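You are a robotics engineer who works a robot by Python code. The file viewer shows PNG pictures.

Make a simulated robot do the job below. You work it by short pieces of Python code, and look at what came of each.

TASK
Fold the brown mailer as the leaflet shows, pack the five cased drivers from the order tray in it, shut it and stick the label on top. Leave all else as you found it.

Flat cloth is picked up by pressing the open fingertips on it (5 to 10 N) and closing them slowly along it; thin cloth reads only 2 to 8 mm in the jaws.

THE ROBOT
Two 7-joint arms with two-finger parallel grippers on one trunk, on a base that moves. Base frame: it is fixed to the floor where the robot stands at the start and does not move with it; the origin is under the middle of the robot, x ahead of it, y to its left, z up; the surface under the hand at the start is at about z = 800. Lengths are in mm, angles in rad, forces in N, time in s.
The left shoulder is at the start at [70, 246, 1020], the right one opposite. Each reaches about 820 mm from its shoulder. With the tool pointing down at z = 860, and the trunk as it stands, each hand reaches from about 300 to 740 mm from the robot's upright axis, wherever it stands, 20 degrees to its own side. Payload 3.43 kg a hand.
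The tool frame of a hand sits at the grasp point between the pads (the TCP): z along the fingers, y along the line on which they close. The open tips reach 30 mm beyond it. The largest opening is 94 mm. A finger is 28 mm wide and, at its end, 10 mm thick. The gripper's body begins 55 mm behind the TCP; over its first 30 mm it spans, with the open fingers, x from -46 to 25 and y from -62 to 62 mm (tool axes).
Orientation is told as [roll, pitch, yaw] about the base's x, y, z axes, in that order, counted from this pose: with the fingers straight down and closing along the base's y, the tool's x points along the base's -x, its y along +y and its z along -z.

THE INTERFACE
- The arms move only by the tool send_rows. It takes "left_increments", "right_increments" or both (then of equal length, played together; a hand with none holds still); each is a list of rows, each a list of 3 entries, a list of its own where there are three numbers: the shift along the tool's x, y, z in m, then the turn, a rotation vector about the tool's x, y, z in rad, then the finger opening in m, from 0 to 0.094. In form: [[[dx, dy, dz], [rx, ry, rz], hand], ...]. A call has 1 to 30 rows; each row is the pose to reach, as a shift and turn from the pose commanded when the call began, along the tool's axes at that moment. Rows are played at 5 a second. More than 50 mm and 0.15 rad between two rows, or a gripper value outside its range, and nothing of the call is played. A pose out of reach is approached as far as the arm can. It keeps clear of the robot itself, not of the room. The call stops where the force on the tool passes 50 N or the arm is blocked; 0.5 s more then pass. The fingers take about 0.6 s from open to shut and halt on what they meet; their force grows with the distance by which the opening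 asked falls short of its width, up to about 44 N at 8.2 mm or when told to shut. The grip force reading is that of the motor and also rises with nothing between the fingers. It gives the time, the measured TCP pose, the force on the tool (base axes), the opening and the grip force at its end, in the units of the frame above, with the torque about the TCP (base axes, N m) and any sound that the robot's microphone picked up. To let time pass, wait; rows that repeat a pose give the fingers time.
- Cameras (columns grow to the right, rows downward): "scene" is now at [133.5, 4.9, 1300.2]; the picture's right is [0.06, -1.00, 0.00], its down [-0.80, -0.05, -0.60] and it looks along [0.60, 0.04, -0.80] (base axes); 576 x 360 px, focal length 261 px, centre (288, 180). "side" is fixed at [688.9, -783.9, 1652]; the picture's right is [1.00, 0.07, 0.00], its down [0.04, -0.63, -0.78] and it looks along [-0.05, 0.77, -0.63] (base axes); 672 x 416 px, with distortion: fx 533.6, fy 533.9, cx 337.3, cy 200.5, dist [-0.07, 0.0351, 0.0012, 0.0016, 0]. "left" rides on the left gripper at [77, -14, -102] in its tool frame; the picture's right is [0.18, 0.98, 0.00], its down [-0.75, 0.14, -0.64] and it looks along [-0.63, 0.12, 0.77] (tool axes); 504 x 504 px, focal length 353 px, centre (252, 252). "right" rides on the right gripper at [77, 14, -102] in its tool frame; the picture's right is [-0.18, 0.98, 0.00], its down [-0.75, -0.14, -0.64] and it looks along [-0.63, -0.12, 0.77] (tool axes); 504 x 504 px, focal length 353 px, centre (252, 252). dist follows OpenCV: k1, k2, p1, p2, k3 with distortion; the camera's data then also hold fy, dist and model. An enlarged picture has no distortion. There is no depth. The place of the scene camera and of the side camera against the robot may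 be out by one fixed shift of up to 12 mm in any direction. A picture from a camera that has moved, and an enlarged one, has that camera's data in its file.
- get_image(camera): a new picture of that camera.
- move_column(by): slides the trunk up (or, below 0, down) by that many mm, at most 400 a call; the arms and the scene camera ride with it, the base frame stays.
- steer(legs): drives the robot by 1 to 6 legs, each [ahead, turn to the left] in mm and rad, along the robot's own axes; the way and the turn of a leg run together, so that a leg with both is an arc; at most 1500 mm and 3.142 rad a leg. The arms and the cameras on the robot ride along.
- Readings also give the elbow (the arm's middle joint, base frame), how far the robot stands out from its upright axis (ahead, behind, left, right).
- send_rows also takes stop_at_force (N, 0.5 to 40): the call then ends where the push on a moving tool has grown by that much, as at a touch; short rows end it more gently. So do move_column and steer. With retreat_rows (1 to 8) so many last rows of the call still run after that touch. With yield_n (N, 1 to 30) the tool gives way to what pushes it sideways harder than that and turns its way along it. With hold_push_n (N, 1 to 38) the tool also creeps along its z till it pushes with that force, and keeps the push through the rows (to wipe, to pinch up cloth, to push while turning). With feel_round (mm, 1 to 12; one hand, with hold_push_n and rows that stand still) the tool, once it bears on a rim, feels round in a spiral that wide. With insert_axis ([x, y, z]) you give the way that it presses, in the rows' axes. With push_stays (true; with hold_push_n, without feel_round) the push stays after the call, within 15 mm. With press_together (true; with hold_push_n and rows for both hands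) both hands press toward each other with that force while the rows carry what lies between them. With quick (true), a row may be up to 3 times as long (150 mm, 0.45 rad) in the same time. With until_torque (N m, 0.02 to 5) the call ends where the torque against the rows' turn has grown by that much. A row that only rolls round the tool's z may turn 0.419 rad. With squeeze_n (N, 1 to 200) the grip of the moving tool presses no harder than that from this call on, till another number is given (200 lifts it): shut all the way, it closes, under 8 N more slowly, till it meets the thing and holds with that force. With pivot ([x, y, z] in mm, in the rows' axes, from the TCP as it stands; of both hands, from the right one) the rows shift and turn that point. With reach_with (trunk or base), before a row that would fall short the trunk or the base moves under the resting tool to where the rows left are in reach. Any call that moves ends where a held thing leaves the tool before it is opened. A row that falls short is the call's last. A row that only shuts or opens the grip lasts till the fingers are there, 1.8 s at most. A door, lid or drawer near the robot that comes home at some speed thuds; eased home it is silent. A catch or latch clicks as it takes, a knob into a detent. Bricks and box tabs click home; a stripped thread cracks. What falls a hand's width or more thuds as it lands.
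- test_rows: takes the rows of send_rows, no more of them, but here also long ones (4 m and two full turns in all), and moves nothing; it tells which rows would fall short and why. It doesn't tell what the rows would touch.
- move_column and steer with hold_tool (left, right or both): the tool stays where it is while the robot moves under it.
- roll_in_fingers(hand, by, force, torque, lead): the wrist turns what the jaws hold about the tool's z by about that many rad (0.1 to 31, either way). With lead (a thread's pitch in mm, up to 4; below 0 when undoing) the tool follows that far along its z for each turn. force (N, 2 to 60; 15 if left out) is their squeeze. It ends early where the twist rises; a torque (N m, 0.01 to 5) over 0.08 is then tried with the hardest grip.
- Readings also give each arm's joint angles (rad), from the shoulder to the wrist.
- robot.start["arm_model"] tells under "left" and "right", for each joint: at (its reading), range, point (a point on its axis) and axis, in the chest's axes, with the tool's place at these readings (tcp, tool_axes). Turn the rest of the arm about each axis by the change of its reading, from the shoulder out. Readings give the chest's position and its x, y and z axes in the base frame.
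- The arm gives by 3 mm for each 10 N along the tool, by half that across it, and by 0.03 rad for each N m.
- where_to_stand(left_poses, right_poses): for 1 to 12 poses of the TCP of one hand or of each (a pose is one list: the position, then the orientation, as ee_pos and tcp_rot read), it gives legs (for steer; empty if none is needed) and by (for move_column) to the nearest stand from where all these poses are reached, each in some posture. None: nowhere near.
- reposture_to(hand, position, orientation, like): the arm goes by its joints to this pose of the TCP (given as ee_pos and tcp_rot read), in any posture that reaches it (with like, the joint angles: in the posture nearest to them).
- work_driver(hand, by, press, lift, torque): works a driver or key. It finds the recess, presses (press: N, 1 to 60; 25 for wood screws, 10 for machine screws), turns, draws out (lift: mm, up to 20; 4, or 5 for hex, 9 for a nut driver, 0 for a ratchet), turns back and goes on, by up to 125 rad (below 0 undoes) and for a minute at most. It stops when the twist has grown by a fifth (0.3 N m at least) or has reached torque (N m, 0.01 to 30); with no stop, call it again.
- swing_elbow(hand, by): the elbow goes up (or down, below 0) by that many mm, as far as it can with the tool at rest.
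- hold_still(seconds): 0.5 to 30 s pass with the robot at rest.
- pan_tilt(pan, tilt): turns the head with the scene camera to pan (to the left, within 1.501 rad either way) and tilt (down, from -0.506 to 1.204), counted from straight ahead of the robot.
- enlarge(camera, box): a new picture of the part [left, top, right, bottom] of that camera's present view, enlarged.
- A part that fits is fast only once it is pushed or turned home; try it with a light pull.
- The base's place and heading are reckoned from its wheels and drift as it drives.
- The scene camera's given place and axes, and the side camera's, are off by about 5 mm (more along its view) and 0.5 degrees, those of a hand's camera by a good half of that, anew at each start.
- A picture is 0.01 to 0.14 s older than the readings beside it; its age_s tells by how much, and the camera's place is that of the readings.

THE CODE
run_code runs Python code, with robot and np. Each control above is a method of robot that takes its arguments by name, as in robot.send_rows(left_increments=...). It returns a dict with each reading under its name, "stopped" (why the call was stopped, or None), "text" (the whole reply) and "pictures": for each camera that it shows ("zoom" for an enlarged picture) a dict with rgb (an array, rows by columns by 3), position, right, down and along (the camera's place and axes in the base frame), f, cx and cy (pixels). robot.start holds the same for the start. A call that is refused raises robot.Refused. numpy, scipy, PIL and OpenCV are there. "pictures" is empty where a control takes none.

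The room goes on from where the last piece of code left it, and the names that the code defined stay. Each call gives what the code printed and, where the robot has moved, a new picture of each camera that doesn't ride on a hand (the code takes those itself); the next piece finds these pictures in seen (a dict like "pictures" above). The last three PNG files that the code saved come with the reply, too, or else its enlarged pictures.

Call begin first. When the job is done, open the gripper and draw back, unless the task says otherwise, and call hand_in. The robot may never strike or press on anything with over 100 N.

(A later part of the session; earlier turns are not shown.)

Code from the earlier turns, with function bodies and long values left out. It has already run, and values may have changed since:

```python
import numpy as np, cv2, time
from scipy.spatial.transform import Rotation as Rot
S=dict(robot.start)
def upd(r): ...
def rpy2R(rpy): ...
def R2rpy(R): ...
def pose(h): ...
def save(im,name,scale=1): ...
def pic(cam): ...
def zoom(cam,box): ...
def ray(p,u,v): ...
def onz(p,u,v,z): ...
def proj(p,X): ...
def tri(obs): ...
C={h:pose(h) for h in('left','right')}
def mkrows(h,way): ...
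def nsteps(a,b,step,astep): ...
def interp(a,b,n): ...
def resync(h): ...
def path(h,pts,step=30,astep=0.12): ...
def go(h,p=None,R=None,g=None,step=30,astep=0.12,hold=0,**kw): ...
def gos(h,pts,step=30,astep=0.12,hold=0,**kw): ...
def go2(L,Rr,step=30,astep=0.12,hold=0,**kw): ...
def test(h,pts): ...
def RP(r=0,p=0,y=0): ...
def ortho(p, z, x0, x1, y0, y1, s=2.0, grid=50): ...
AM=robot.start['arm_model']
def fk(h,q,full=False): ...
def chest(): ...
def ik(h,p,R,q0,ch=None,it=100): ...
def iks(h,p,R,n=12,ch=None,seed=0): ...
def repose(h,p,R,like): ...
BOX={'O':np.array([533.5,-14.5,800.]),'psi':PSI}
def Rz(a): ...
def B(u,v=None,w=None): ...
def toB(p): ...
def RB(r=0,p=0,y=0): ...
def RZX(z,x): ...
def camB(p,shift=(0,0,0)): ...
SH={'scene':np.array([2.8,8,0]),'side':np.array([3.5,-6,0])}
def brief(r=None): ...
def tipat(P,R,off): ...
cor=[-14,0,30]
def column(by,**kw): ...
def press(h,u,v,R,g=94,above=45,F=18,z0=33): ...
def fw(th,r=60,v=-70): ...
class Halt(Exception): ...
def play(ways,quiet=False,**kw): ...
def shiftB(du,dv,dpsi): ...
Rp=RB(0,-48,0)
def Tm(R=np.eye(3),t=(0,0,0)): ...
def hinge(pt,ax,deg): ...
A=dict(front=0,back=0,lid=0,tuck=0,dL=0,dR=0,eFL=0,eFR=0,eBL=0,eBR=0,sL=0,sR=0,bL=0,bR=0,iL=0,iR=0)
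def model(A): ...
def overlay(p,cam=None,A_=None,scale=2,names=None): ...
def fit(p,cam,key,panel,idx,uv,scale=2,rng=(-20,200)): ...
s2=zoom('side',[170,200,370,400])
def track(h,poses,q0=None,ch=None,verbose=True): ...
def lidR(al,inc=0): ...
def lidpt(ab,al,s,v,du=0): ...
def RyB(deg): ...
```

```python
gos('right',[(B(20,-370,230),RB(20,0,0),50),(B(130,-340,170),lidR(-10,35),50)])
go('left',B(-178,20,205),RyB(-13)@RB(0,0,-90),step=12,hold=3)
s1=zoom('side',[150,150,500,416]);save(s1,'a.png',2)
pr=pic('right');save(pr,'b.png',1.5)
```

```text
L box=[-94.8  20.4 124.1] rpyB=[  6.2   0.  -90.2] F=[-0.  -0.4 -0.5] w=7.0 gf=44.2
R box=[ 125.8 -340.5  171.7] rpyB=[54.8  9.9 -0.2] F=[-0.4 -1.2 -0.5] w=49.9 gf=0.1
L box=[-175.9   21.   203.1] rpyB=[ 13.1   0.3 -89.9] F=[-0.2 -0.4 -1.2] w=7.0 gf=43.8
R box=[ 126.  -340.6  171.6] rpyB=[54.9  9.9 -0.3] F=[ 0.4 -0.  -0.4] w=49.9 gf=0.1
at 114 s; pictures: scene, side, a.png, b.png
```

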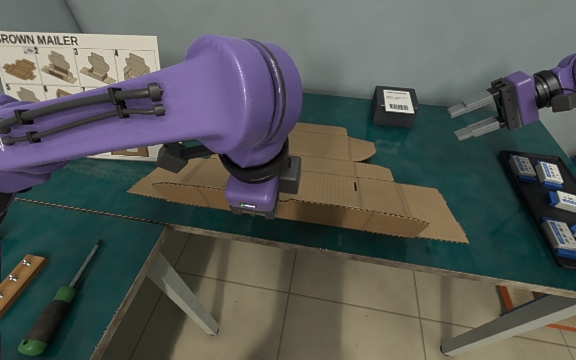

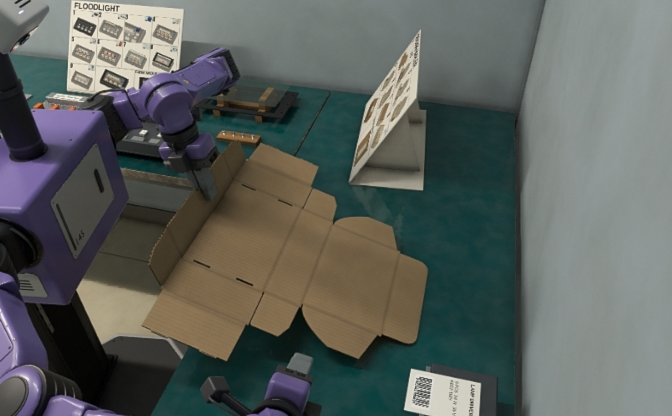

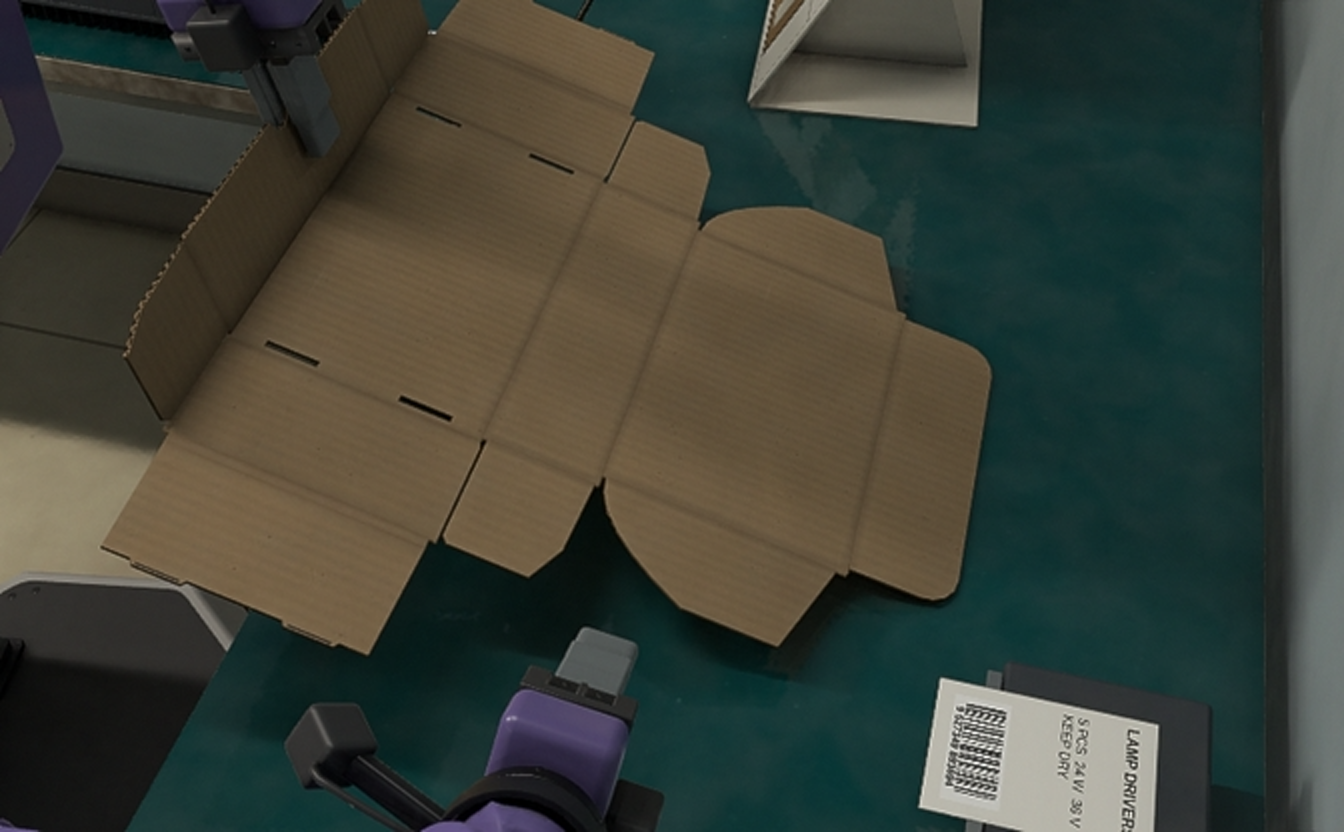

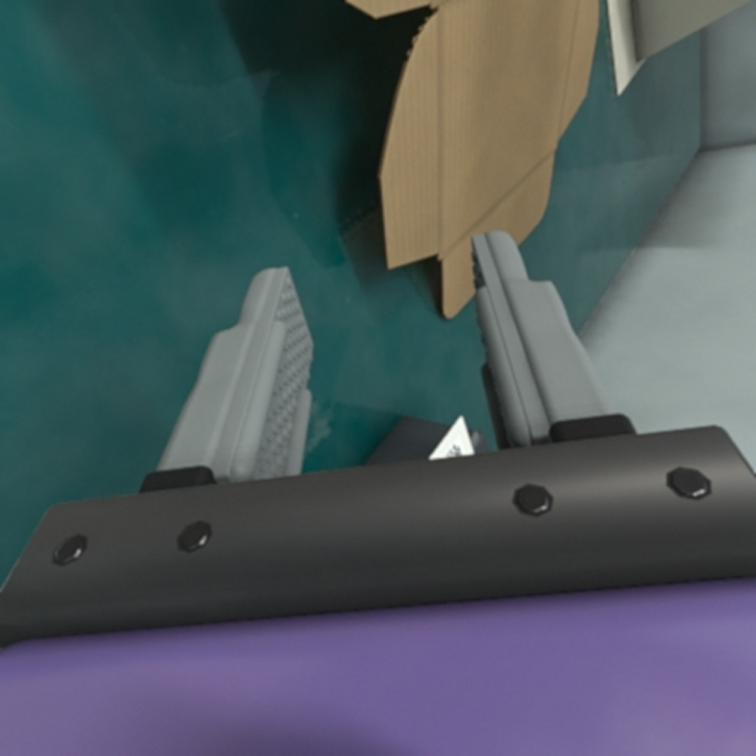

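```python
def triB(*obs):
    X,e=tri([(camB(p,SH.get(c,(0,0,0))),u/s,v/s) for p,c,u,v,s in obs]);print(X,np.round(e,1));return X
c1=triB((s1,'side',680,606,2),(pr,'right',381,176,1.5))
c2=triB((s1,'side',777,646,2),(pr,'right',388,268,1.5))
c3=triB((s1,'side',848,573,2),(pr,'right',441,260,1.5))
c4=triB((s1,'side',530,577,2),(pr,'right',376,18,1.5))
```

```text
[ 130.2 -186.2   55.6] [1.3 1.3]
[ 187.6 -184.4   35.3] [1.9 1.9]
[ 217.4 -118.2   26.9] [1.7 1.7]
[  60.7 -232.6  117.7] [0.7 0.7]
at 114 s; pictures: none, as the robot has not moved
```

```python
_model=model
def model(A):
    P=_model(A)
    if 'T' in A: P={k:v@A['T'][:3,:3].T+A['T'][:3,3] for k,v in P.items()}
    return P
At={**A,'front':92.5-13-17.5-2.5,'T':Tm(t=(-161.8+83,0,141))@hinge((-83,0,1.5),(0,1,0),17.5)}
save(overlay(s1,'side',At),'a.png');save(overlay(pr,None,At),'b.png')
```

```text
at 114 s; pictures: a.png, b.png
```

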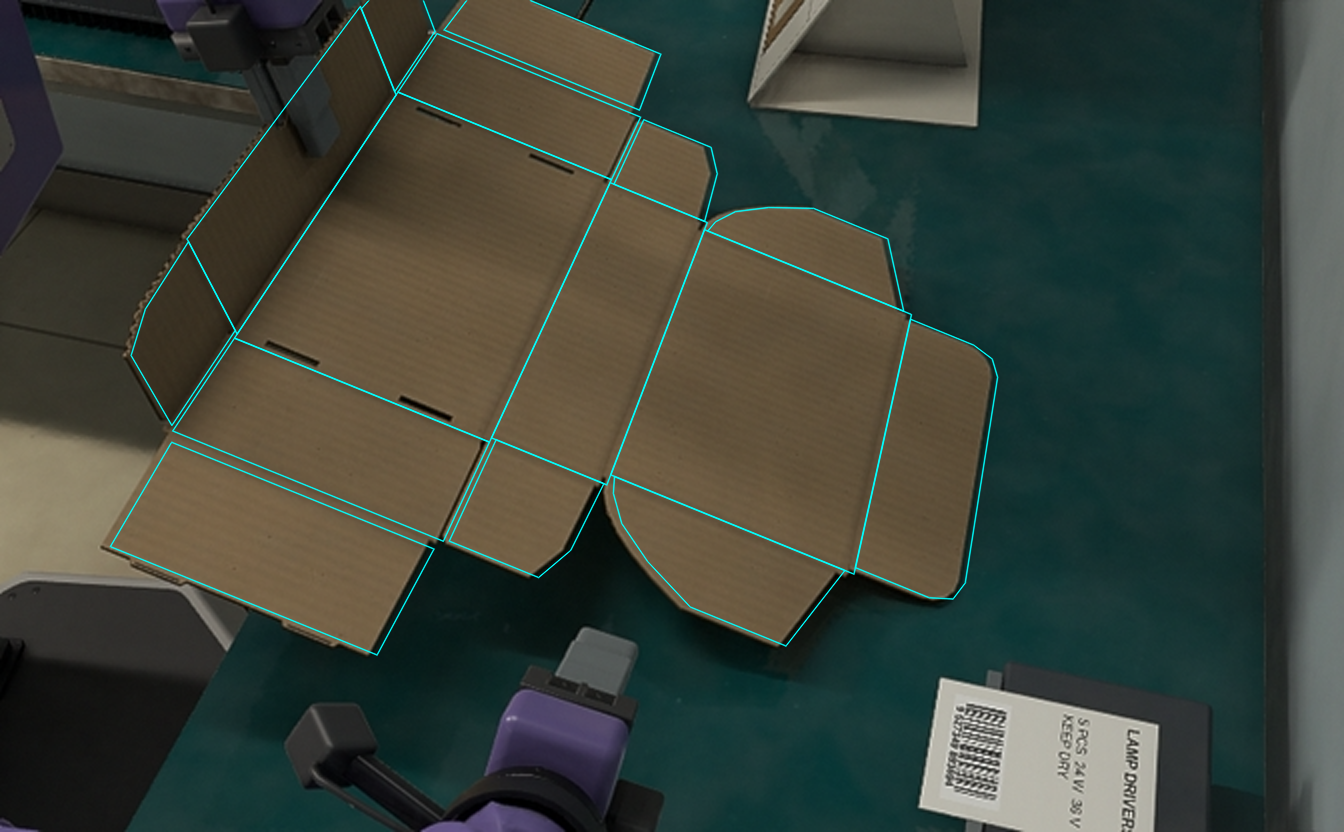

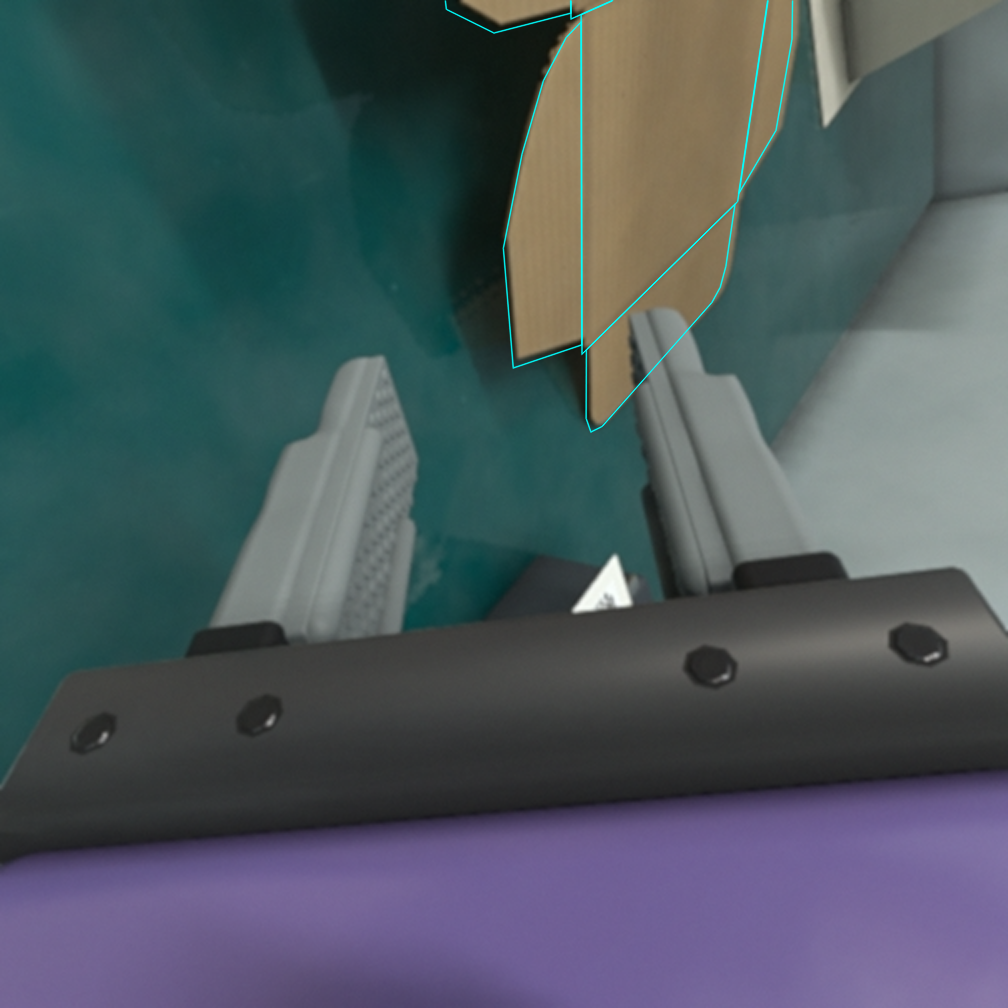

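```python
def flapgrip(cu,cw,al,inc=20,d=49,back=0,dn=0):
    # cu,cw: point on right dust-flap crease
    R=lidR(al,inc); a=np.radians(al)
    return B(cu-dn*np.sin(a),-116,cw+dn*np.cos(a))-R[:,2]*(d+back),R
p,R=flapgrip(149,45,-17.5,back=70,dn=-10)
test('right',[(p,R),flapgrip(149,45,-17.5,dn=-8)])
go('right',p,R,56,step=20)
go('right',*flapgrip(149,45,-17.5,dn=-8),step=8,stop_at_force=4)
pr=pic('right');save(pr,'b.png',1.5)
print(S['right_joint angles'],S['right_elbow'])
```

```text
every row is in reach
L box=[-177.6   19.3  202.7] rpyB=[ 13.1   0.3 -89.9] F=[-0.4  0.1 -0.8] w=7.0 gf=43.5
R box=[ 155.3 -229.    75.2] rpyB=[69.8 17.5 -0.2] F=[-1.  -0.2 -0.2] w=55.5 gf=0.0
L box=[-177.6   19.4  202.7] rpyB=[ 13.1   0.3 -89.9] F=[-0.   0.1 -1.5] w=7.0 gf=43.6
R box=[ 147.8 -164.1   54.2] rpyB=[69.7 17.5 -0.2] F=[-0.6 -0.   0.2] w=55.5 gf=0.0
[1.208, 0.628, 2.028, 0.815, -0.215, -1.649, 0.853] [307.4, -397.1, 939.5]
at 120 s; pictures: scene, side, b.png
```

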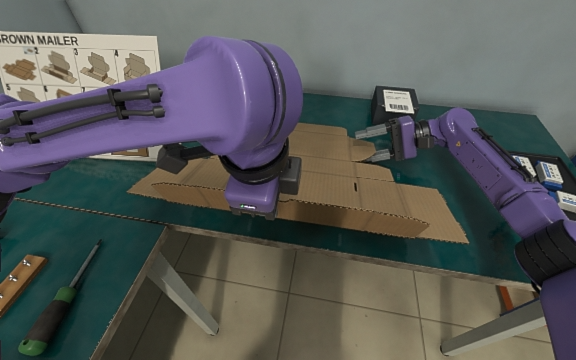

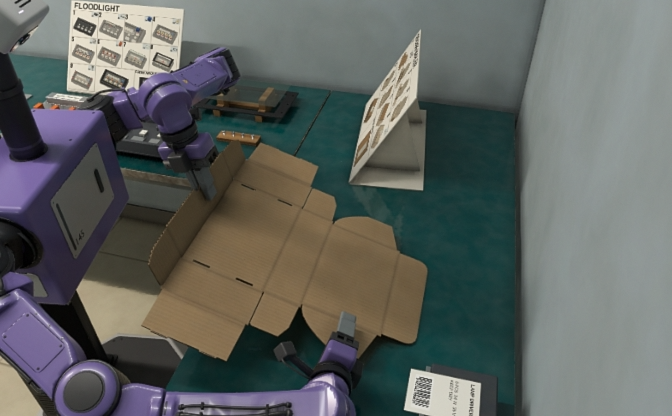

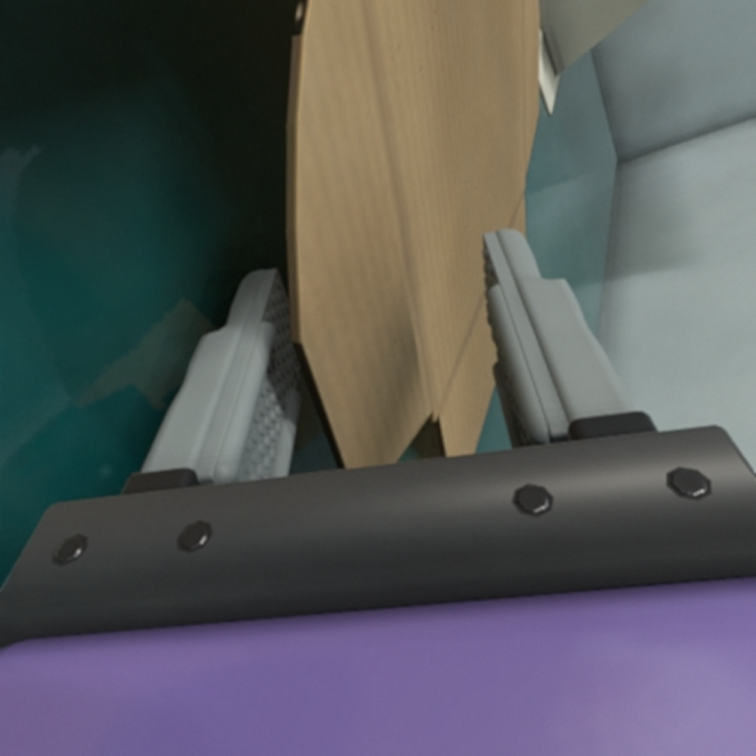

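```python
go('right',*flapgrip(151,50,-16,inc=18),14,step=3,hold=3)
go2((B(-171,20,133),RyB(-6)@RB(0,0,-90)),flapgrip(163,62,-1.5,inc=16),step=7,astep=.04)
go2((B(-164,20,72),RB(0,0,-90)),flapgrip(157,62,19,inc=15),step=7,astep=.04,hold=2)
s1=zoom('side',[150,150,500,416])
At={**A,'back':20,'T':Tm(t=(-82,0,6))}
save(overlay(s1,'side',At),'a.png')
```

```text
L box=[-177.3   19.6  202.5] rpyB=[ 13.1   0.3 -89.9] F=[-1.   0.7 -1.2] w=7.0 gf=44.6
R box=[ 153.1 -164.8   65.3] rpyB=[71.8 15.8 -0.1] F=[ 0.7 -0.9 -0.3] w=13.8 gf=0.4
L box=[-170.7   20.9  131.6] rpyB=[  6.1  -0.1 -90.2] F=[-0.7  0.2 -0.3] w=7.0 gf=44.5
R box=[ 160.2 -164.3   75.3] rpyB=[74.2  1.3  0. ] F=[ 0.1 -0.3 -0.5] w=13.8 gf=0.9
L box=[-163.    20.6   70.5] rpyB=[  0.4   0.2 -89.9] F=[ 0.3 -0.8 -0.1] w=7.0 gf=43.6
R box=[ 149.9 -165.    73.8] rpyB=[ 74.9 -18.7  -0.2] F=[-0.4  0.9 -0.7] w=13.9 gf=1.0
at 127 s; pictures: scene, side, a.png
```

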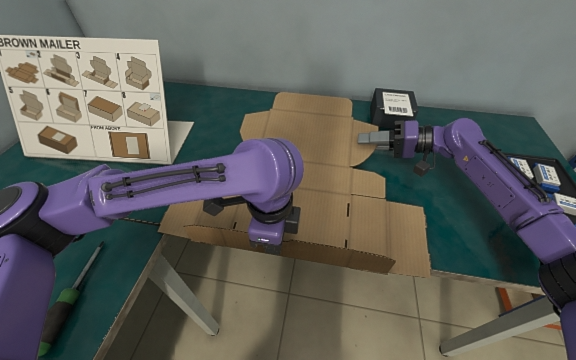

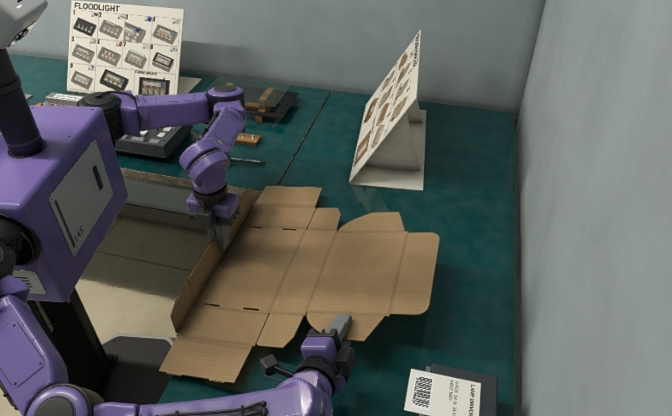

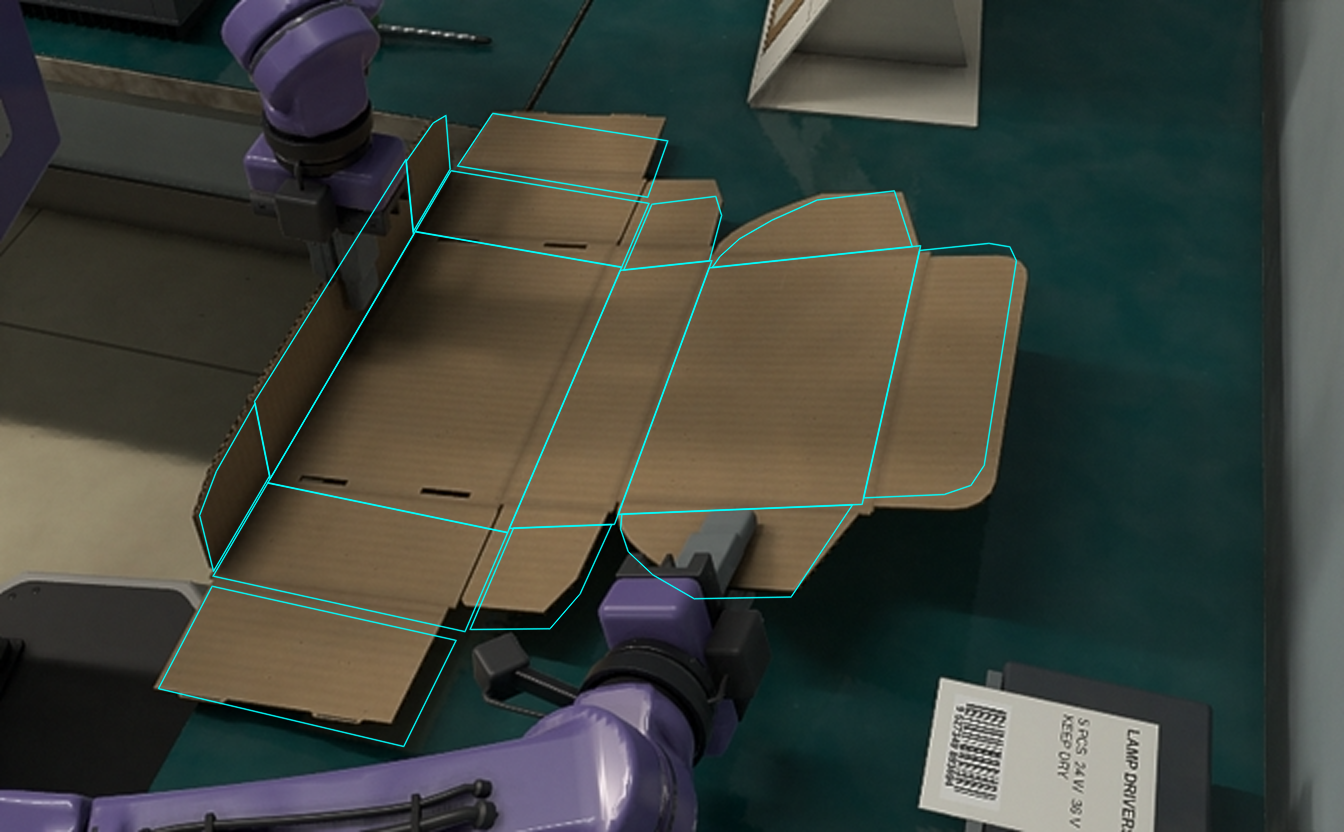

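```python
go2((B(-165,20,59),RyB(-3)@RB(0,0,-90)),flapgrip(157,60,17,inc=15),step=4,astep=.04,hold=2)
go('left',g=36,hold=3)
go('left',B(-169,20,150),step=15)
go('left',B(-100,43,150),RB(0,-20,0),94)
s1=zoom('side',[150,150,500,416])
At={**A,'back':5,'T':Tm(t=(-81,0,-5))@hinge((-83,0,1.5),(0,1,0),-10)}
save(overlay(s1,'side',At),'a.png')
```

```text
L box=[-164.6   20.3   59.3] rpyB=[  3.2   0.  -90.1] F=[-0.6  1.4  2. ] w=7.0 gf=43.2
R box=[ 151.2 -165.2   72.3] rpyB=[ 74.7 -17.1  -0. ] F=[ 0.5 -0.3 -0.4] w=13.8 gf=0.5
L box=[-164.2   20.4   57.1] rpyB=[  3.2   0.  -90.1] F=[-0.6  0.8  0.6] w=36.2 gf=0.5
R box=[ 151.4 -165.1   72.1] rpyB=[ 74.7 -17.1  -0. ] F=[ 1.  -0.2  0. ] w=13.8 gf=0.3
L box=[-169.5   20.7  146.9] rpyB=[  3.2   0.1 -90.1] F=[ 0.5 -1.  -0.8] w=35.8 gf=0.0
R box=[ 151.3 -165.1   71.9] rpyB=[ 74.6 -17.   -0.1] F=[ 0.3 -0.2 -0.6] w=13.8 gf=0.5
L box=[-99.7  43.7 150. ] rpyB=[  0.2 -19.8   0. ] F=[-1.8  1.1 -0.1] w=93.9 gf=0.1
R box=[ 151.3 -165.    72.2] rpyB=[ 74.6 -17.   -0.1] F=[ 0.4 -0.4 -0.2] w=13.8 gf=1.0
at 135 s; pictures: scene, side, a.png
```

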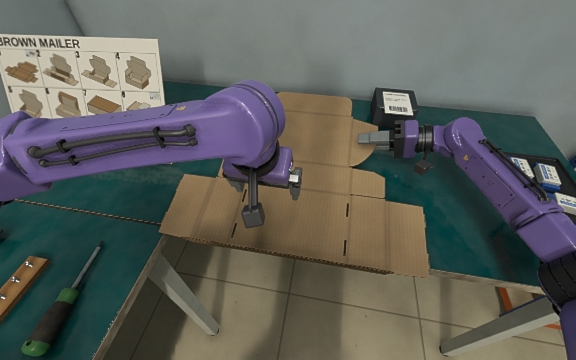

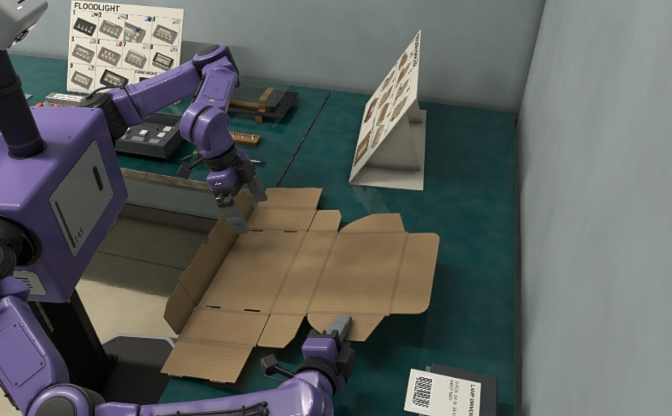

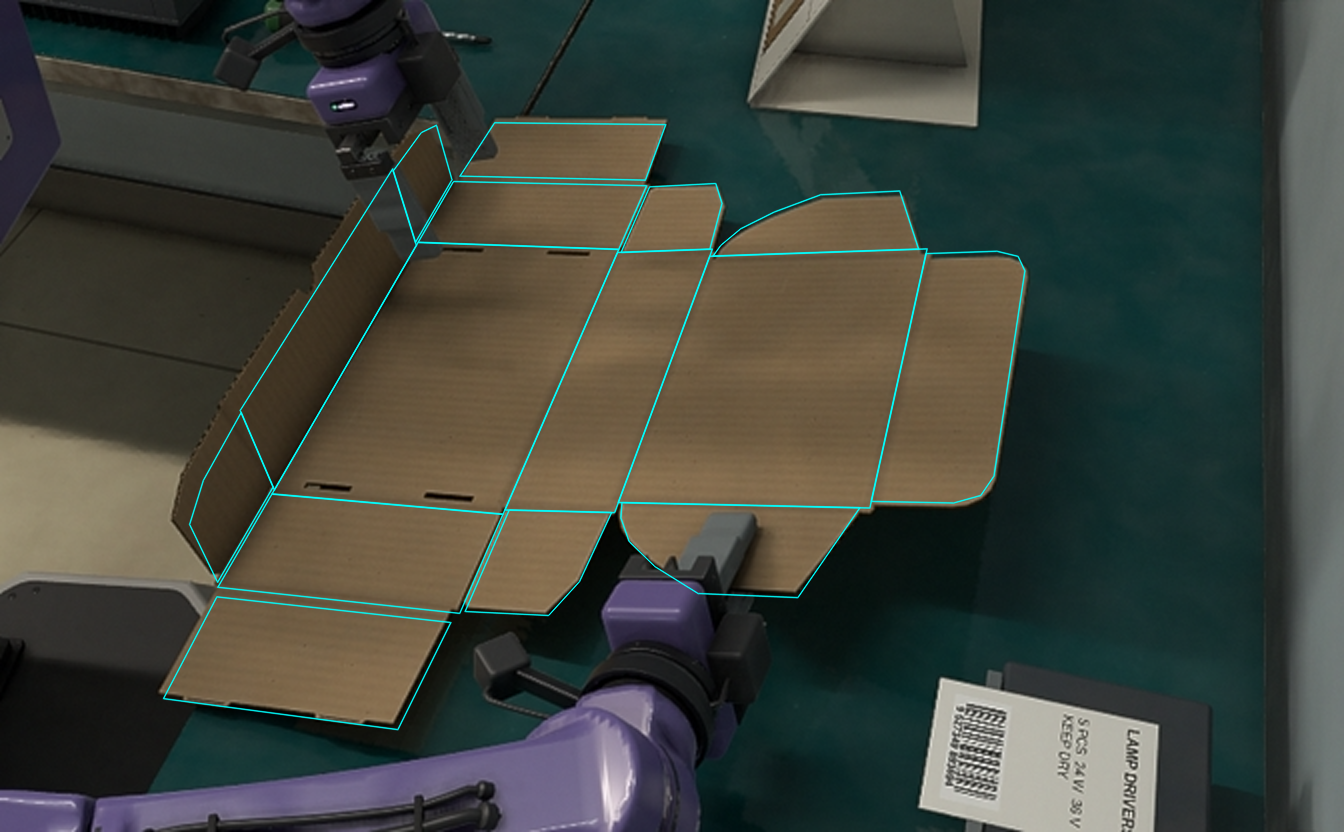

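```python
A['front']=82
go('left',B(-79,5,75),RB(0,-20,0),step=15)
go('left',B(-77,5,40),step=4,hold=1)
go('left',B(-77,5,24),step=3,hold=3)
s1=zoom('side',[150,150,500,416])
At={**A,'back':21,'lid':-3,'T':Tm(t=(-81,0,0))}
save(overlay(s1,'side',At),'a.png')
```

```text
L box=[-77.1   6.1  74.8] rpyB=[  0.2 -19.8  -0.1] F=[-0.9 -0.2  0. ] w=93.9 gf=0.1
R box=[ 151.3 -165.1   72.3] rpyB=[ 74.5 -17.1  -0.1] F=[ 0.3 -0.7 -0.1] w=13.8 gf=0.2
L box=[-76.    4.6  41.5] rpyB=[  0.1 -19.9   0.1] F=[-0.3  0.4  5.8] w=93.8 gf=0.1
R box=[ 150.9 -164.9   71.9] rpyB=[ 74.5 -17.1  -0.1] F=[-1.   0.  -1.2] w=13.9 gf=0.9
L box=[-74.6   5.7  34.6] rpyB=[ -0.  -21.    0.1] F=[ 3.1  0.  28.6] w=93.8 gf=0.0
R box=[ 149.5 -164.5   73. ] rpyB=[ 74.7 -17.3  -0.1] F=[ 1.6 -1.3 -0.9] w=13.9 gf=0.8
at 141 s; pictures: scene, side, a.png
```

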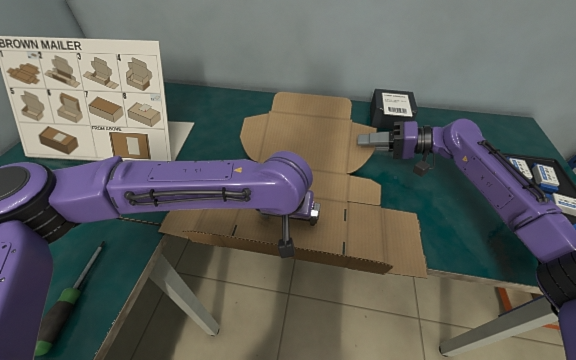

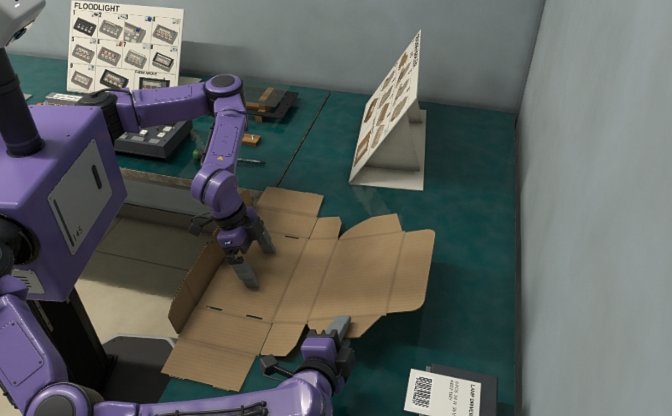

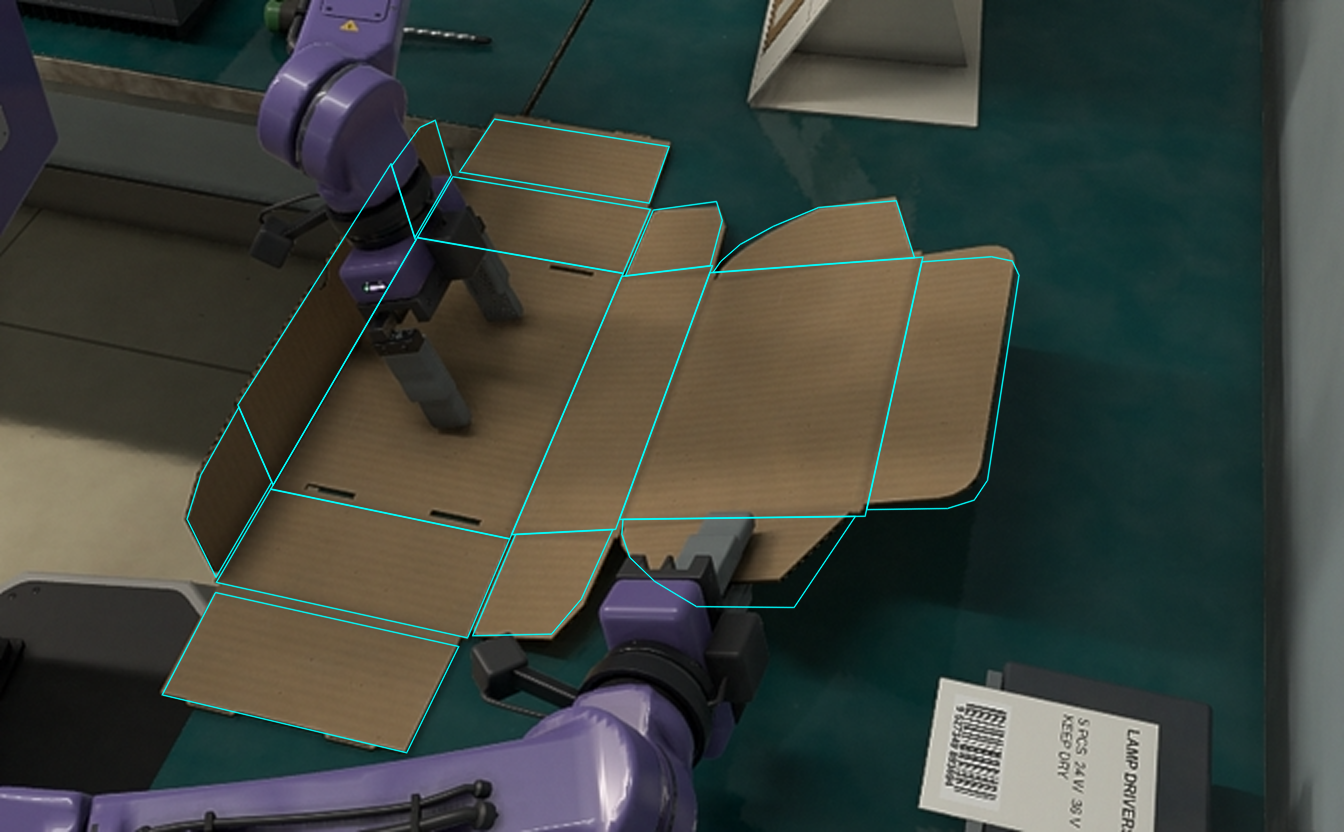

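```python
shiftB(-80.5,1,0)
p,R=C['left'];cpt=p+R@np.array([12,0,28])
Rn=RB(0,-30,0)
go('left',tipat(cpt,Rn,[12,0,28]),Rn,astep=.04,hold=1)
def lidgrip(ab,al,s=90,inc=12):
    a=np.radians(ab);b=np.radians(al)
    return flapgrip(83+75.5*np.cos(a)+s*np.cos(b),1.5+75.5*np.sin(a)+s*np.sin(b),al,inc=inc)
pts=[lidgrip(a,a) for a in range(25,91,5)]
test('right',pts+[lidgrip(110,95),lidgrip(130,100)])
go('right',*lidgrip(22,22,inc=14),10,step=3,hold=2)
gos('right',[lidgrip(a,a) for a in range(25,56,5)],step=10,hold=2)
gos('right',[lidgrip(a,a) for a in range(60,91,5)],step=10,hold=2)
s1=zoom('side',[130,130,500,416])
save(overlay(s1,'side',{**A,'back':90}),'a.png')
print(S['right_torque'],S['right_joint angles'],S['right_elbow'])
```

```text
L box=[-1.5  3.6 35. ] rpyB=[  0.  -31.2   0.1] F=[-0.4 -0.4 29.2] w=93.8 gf=0.1
R box=[ 229.6 -166.8   73.7] rpyB=[ 74.5 -17.2  -0. ] F=[ 0.5  0.6 -1.6] w=13.9 gf=0.9
every row is in reach
L box=[-1.5  3.6 35. ] rpyB=[  0.  -31.2   0.1] F=[ 0.  0. 29.] w=93.8 gf=0.0
R box=[ 226.7 -166.2   74.6] rpyB=[ 75.9 -22.2  -0.1] F=[ 1.4 -0.5 -1.6] w=10.2 gf=1.2
L box=[-1.5  3.6 35. ] rpyB=[  0.  -31.2   0.1] F=[ 0.4 -0.1 29.2] w=93.8 gf=0.1
R box=[ 165.1 -166.1  143.1] rpyB=[ 77.8 -55.3  -0.2] F=[ 1.6 -0.1 -1.5] w=10.2 gf=1.1
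L box=[-1.5  3.6 35. ] rpyB=[  0.  -31.2   0.1] F=[-0.2  0.3 28.8] w=93.8 gf=0.1
R box=[  69.  -165.6  169.3] rpyB=[  7.5 -89.9  70. ] F=[ 1.4 -0.7 -0.7] w=10.2 gf=1.1
[0.05, 0.0, 0.02] [0.916, 1.384, 2.122, 2.058, 0.056, -0.62, -1.461] [140.0, -524.8, 982.6]
at 149 s; pictures: scene, side, a.png
```

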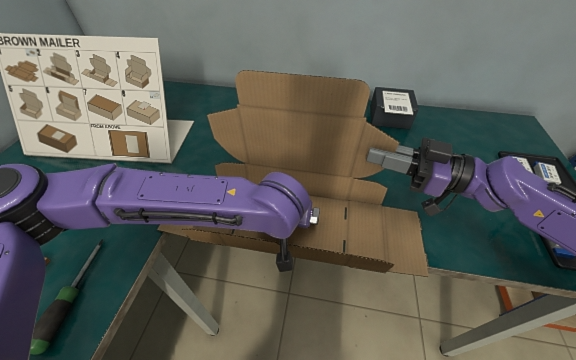

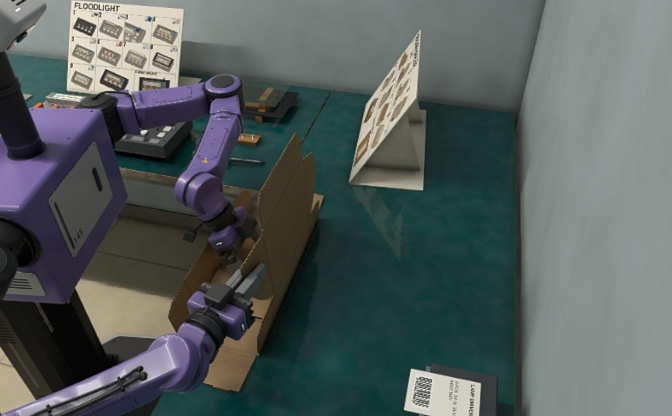

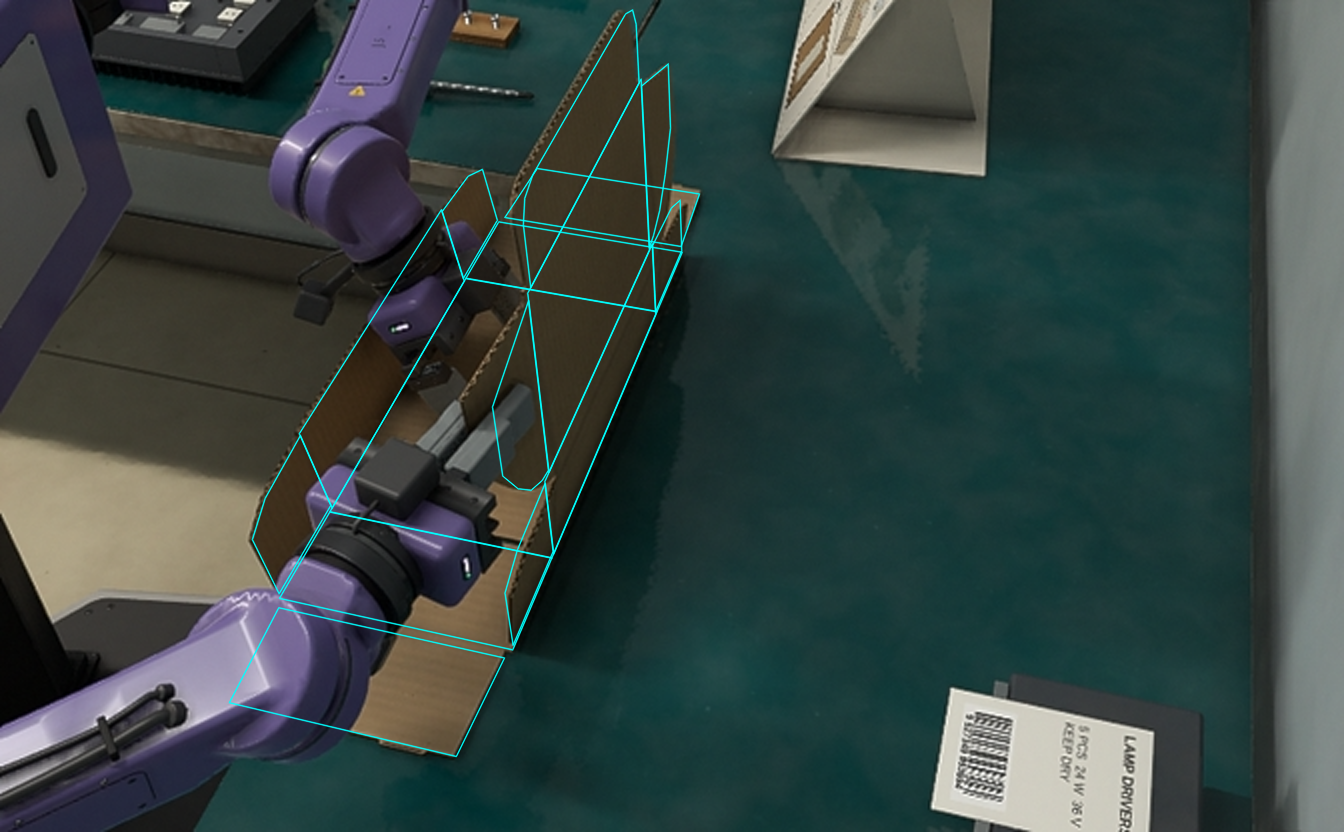

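```python
go('right',*lidgrip(88,93),step=3,quiet=True)
go('right',g=0,hold=3)
for ab,al in((98,97),(108,100),(118,103),(127,105)):
    go('right',*lidgrip(ab,al),step=4,hold=3); print(S['right_torque'])
s1=zoom('side',[130,130,500,416])
save(overlay(s1,'side',{**A,'back':127,'lid':-22}),'a.png')
```

```text
L box=[-1.6  3.6 35. ] rpyB=[ -0.1 -31.3   0. ] F=[ 1.2  0.  28.9] w=93.8 gf=0.0
R box=[  66.8 -165.9  167.9] rpyB=[-100.   -86.3  177.6] F=[ 2.9 -2.4  4.6] w=6.5 gf=43.6
L box=[-1.6  3.6 35. ] rpyB=[ -0.1 -31.3   0. ] F=[ 0.1  0.9 29.1] w=93.8 gf=0.2
R box=[  47.1 -164.8  165.3] rpyB=[-101.3  -82.3  178.9] F=[ 1.8 -1.6  3.1] w=6.5 gf=44.0
[-0.11, -0.33, -0.16]
L box=[-1.5  3.6 35. ] rpyB=[  0.1 -31.2   0. ] F=[ 0.1  0.7 29.2] w=93.8 gf=0.0
R box=[  31.  -165.8  164.1] rpyB=[-101.9  -78.8  179.5] F=[ 3.8 -0.8  0.6] w=6.5 gf=44.0
[-0.11, -0.52, -0.18]
L box=[-1.5  3.6 35. ] rpyB=[  0.1 -31.2  -0.1] F=[-0.9  1.2 29. ] w=93.8 gf=0.1
R box=[  14.9 -165.2  155.3] rpyB=[-102.7  -75.6  179.8] F=[ 4.7 -1.2  2.1] w=6.5 gf=44.2
[-0.04, -0.67, -0.21]
L box=[-1.6  3.7 35. ] rpyB=[  0.1 -31.2  -0.1] F=[-1.   0.4 27.9] w=93.8 gf=0.1
R box=[   1.5 -164.7  149.4] rpyB=[-102.9  -73.2  180. ] F=[ 5.4 -1.1  5.3] w=6.6 gf=44.1
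[-0.04, -0.87, -0.22]
at 158 s; pictures: scene, side, a.png
```

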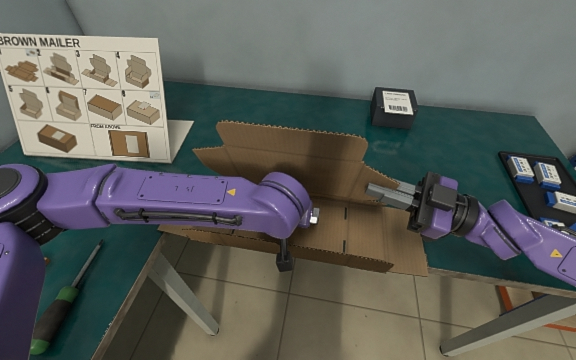

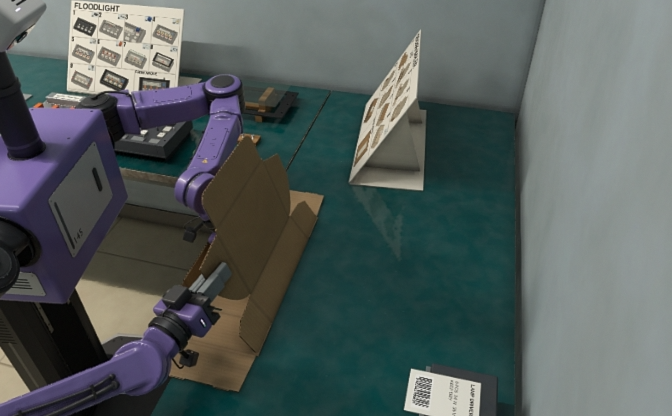

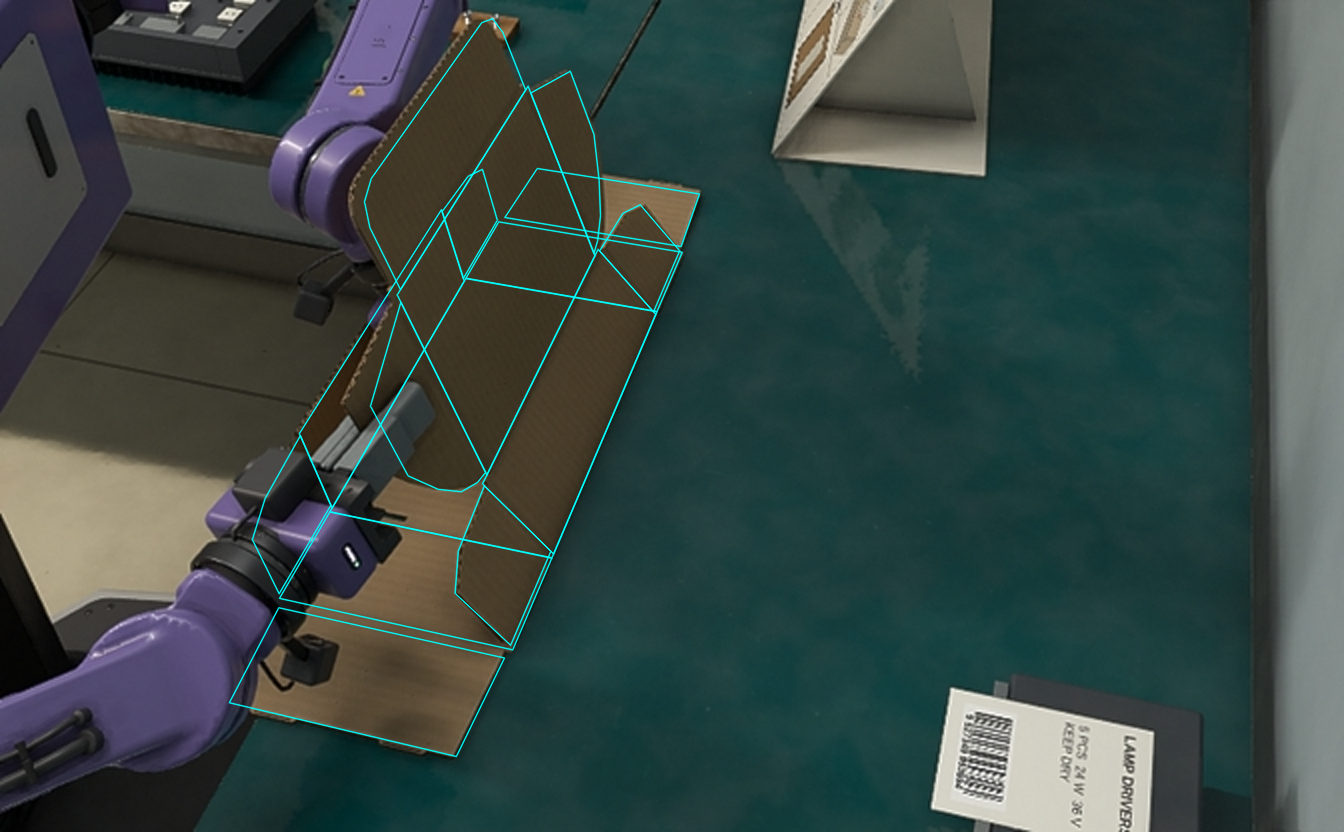

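```python
def wait(s):
    r=upd(robot.hold_still(seconds=s)); return r
for t in(1,5,10):
    wait(t);print(S['right_ft_force'],S['right_torque'])
gos('right',[lidgrip(110,98),lidgrip(92,90)],step=5,hold=2)
go('right',g=50,hold=4)
s1=zoom('side',[130,130,500,416])
save(overlay(s1,'side',{**A,'back':90,'lid':0}),'a.png')
```

```text
[4.7, -2.5, 4.2] [-0.04, -0.84, -0.23]
[2.7, -1.5, 3.2] [-0.09, -0.72, -0.2]
[3.3, -3.0, 3.5] [-0.15, -0.65, -0.2]
L box=[-1.8  3.7 35. ] rpyB=[  0.1 -31.3   0. ] F=[ 0.7  0.4 28.5] w=93.8 gf=0.0
R box=[  64.3 -166.   169.3] rpyB=[-14.9 -89.8  92.6] F=[-0.5 -2.8  3. ] w=6.1 gf=44.1
L box=[-1.7  3.7 35. ] rpyB=[  0.  -31.2  -0. ] F=[ 0.9 -0.  29.4] w=93.8 gf=0.0
R box=[  68.1 -164.3  167.3] rpyB=[-162.4  -89.8 -119.8] F=[1.  1.  1.1] w=50.1 gf=0.0
at 180 s; pictures: scene, side, a.png
```

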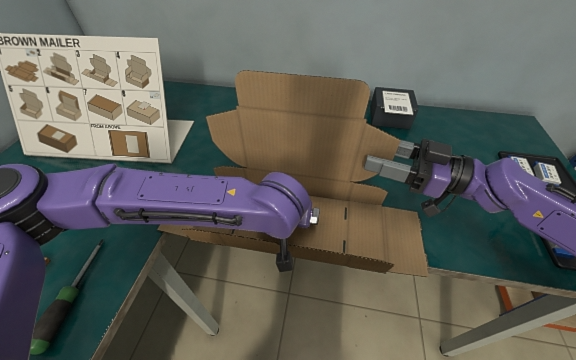

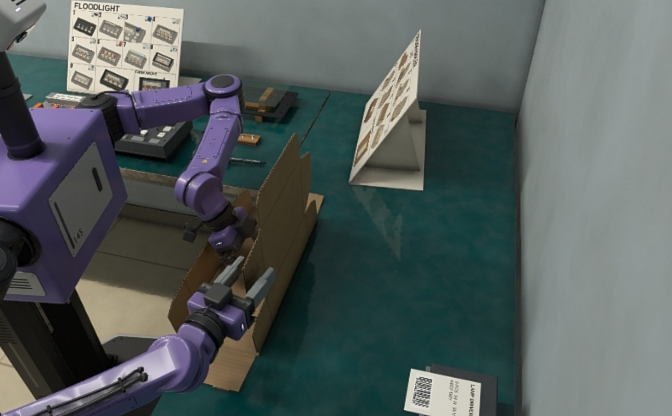

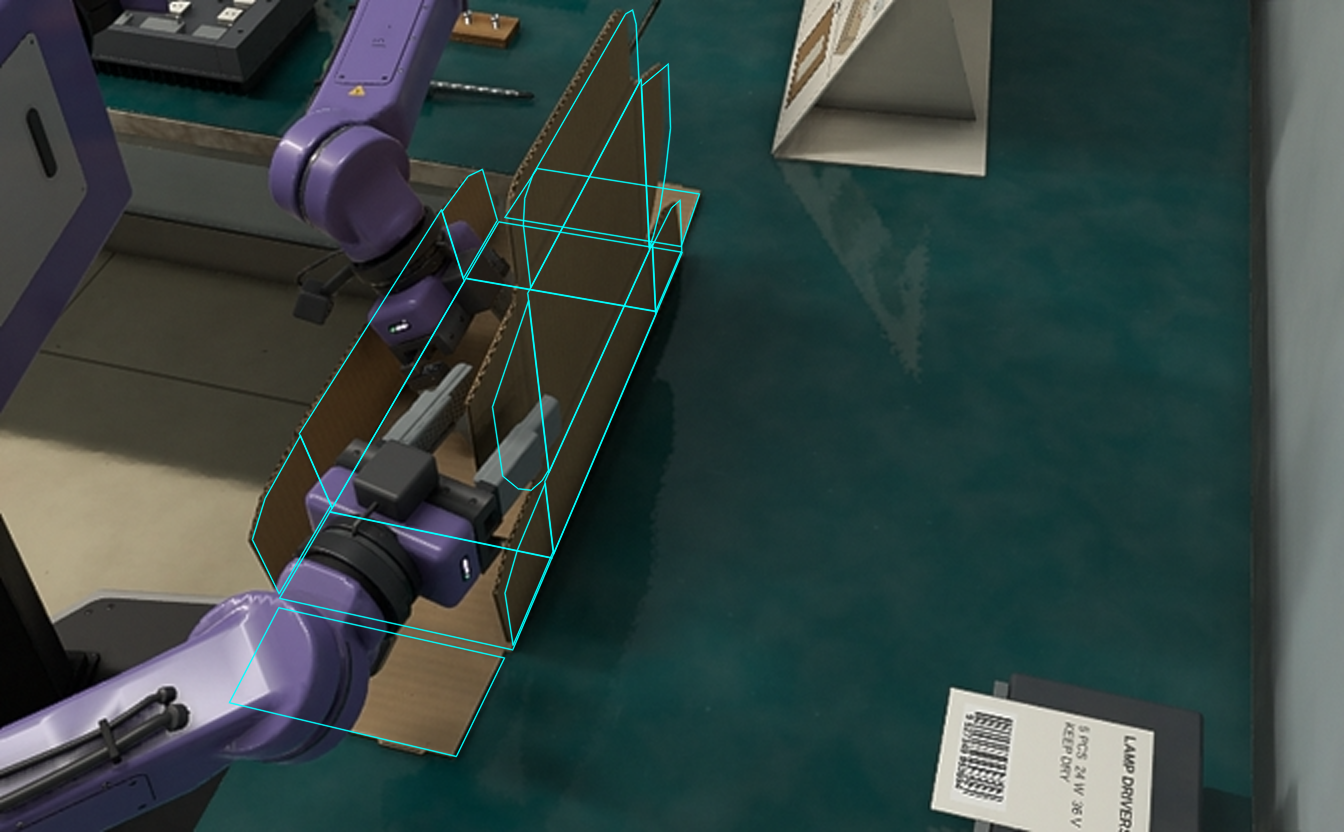

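```python
go('right',g=9,hold=3,quiet=True)
gos('right',[lidgrip(86,78),lidgrip(80,66),lidgrip(76,54)],step=5,hold=8)
s0=zoom('side',[130,130,500,416])
save(overlay(s0,'side',{**A,'back':76,'lid':-22}),'b.png')
gos('right',[lidgrip(84,70),lidgrip(91,84)],step=5,hold=1)
go('right',g=50,hold=4)
s1=zoom('side',[130,130,500,416])
save(overlay(s1,'side',{**A,'back':90,'lid':-6}),'a.png')
```

```text
L box=[-1.7  3.7 35. ] rpyB=[ -0.  -31.3  -0. ] F=[ 0.6  0.  28. ] w=93.8 gf=0.0
R box=[ 143.  -165.4  154.3] rpyB=[ 77.8 -54.1   0. ] F=[ 0.4 -0.2  1. ] w=9.7 gf=2.9
L box=[ 0.2  4.1 35.6] rpyB=[ -0.  -31.3  -0. ] F=[-2.5 -0.3  2.8] w=93.9 gf=0.1
R box=[  86.9 -164.2  167.2] rpyB=[ 79.1 -82.3  -1.2] F=[ 0.   1.  -0.4] w=9.2 gf=0.5
  >> stopped in row 16 (right hand): the held thing left the tool; the commanded pose is now the measured one
Traceback (most recent call last):
  File "code32", line 6, in <module>
    gos('right',[lidgrip(84,70),lidgrip(91,84)],step=5,hold=1)
    ~~~^^^^^^^^^^^^^^^^^^^^^^^^^^^^^^^^^^^^^^^^^^^^^^^^^^^^^^^
  File "code3", line 56, in gos
    return play({h:w},**kw)
  File "code15", line 22, in play
    if bad: brief(r); raise Halt()
                      ^^^^^^^^^^^^
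Halt
at 189 s; pictures: scene, side, b.png
```

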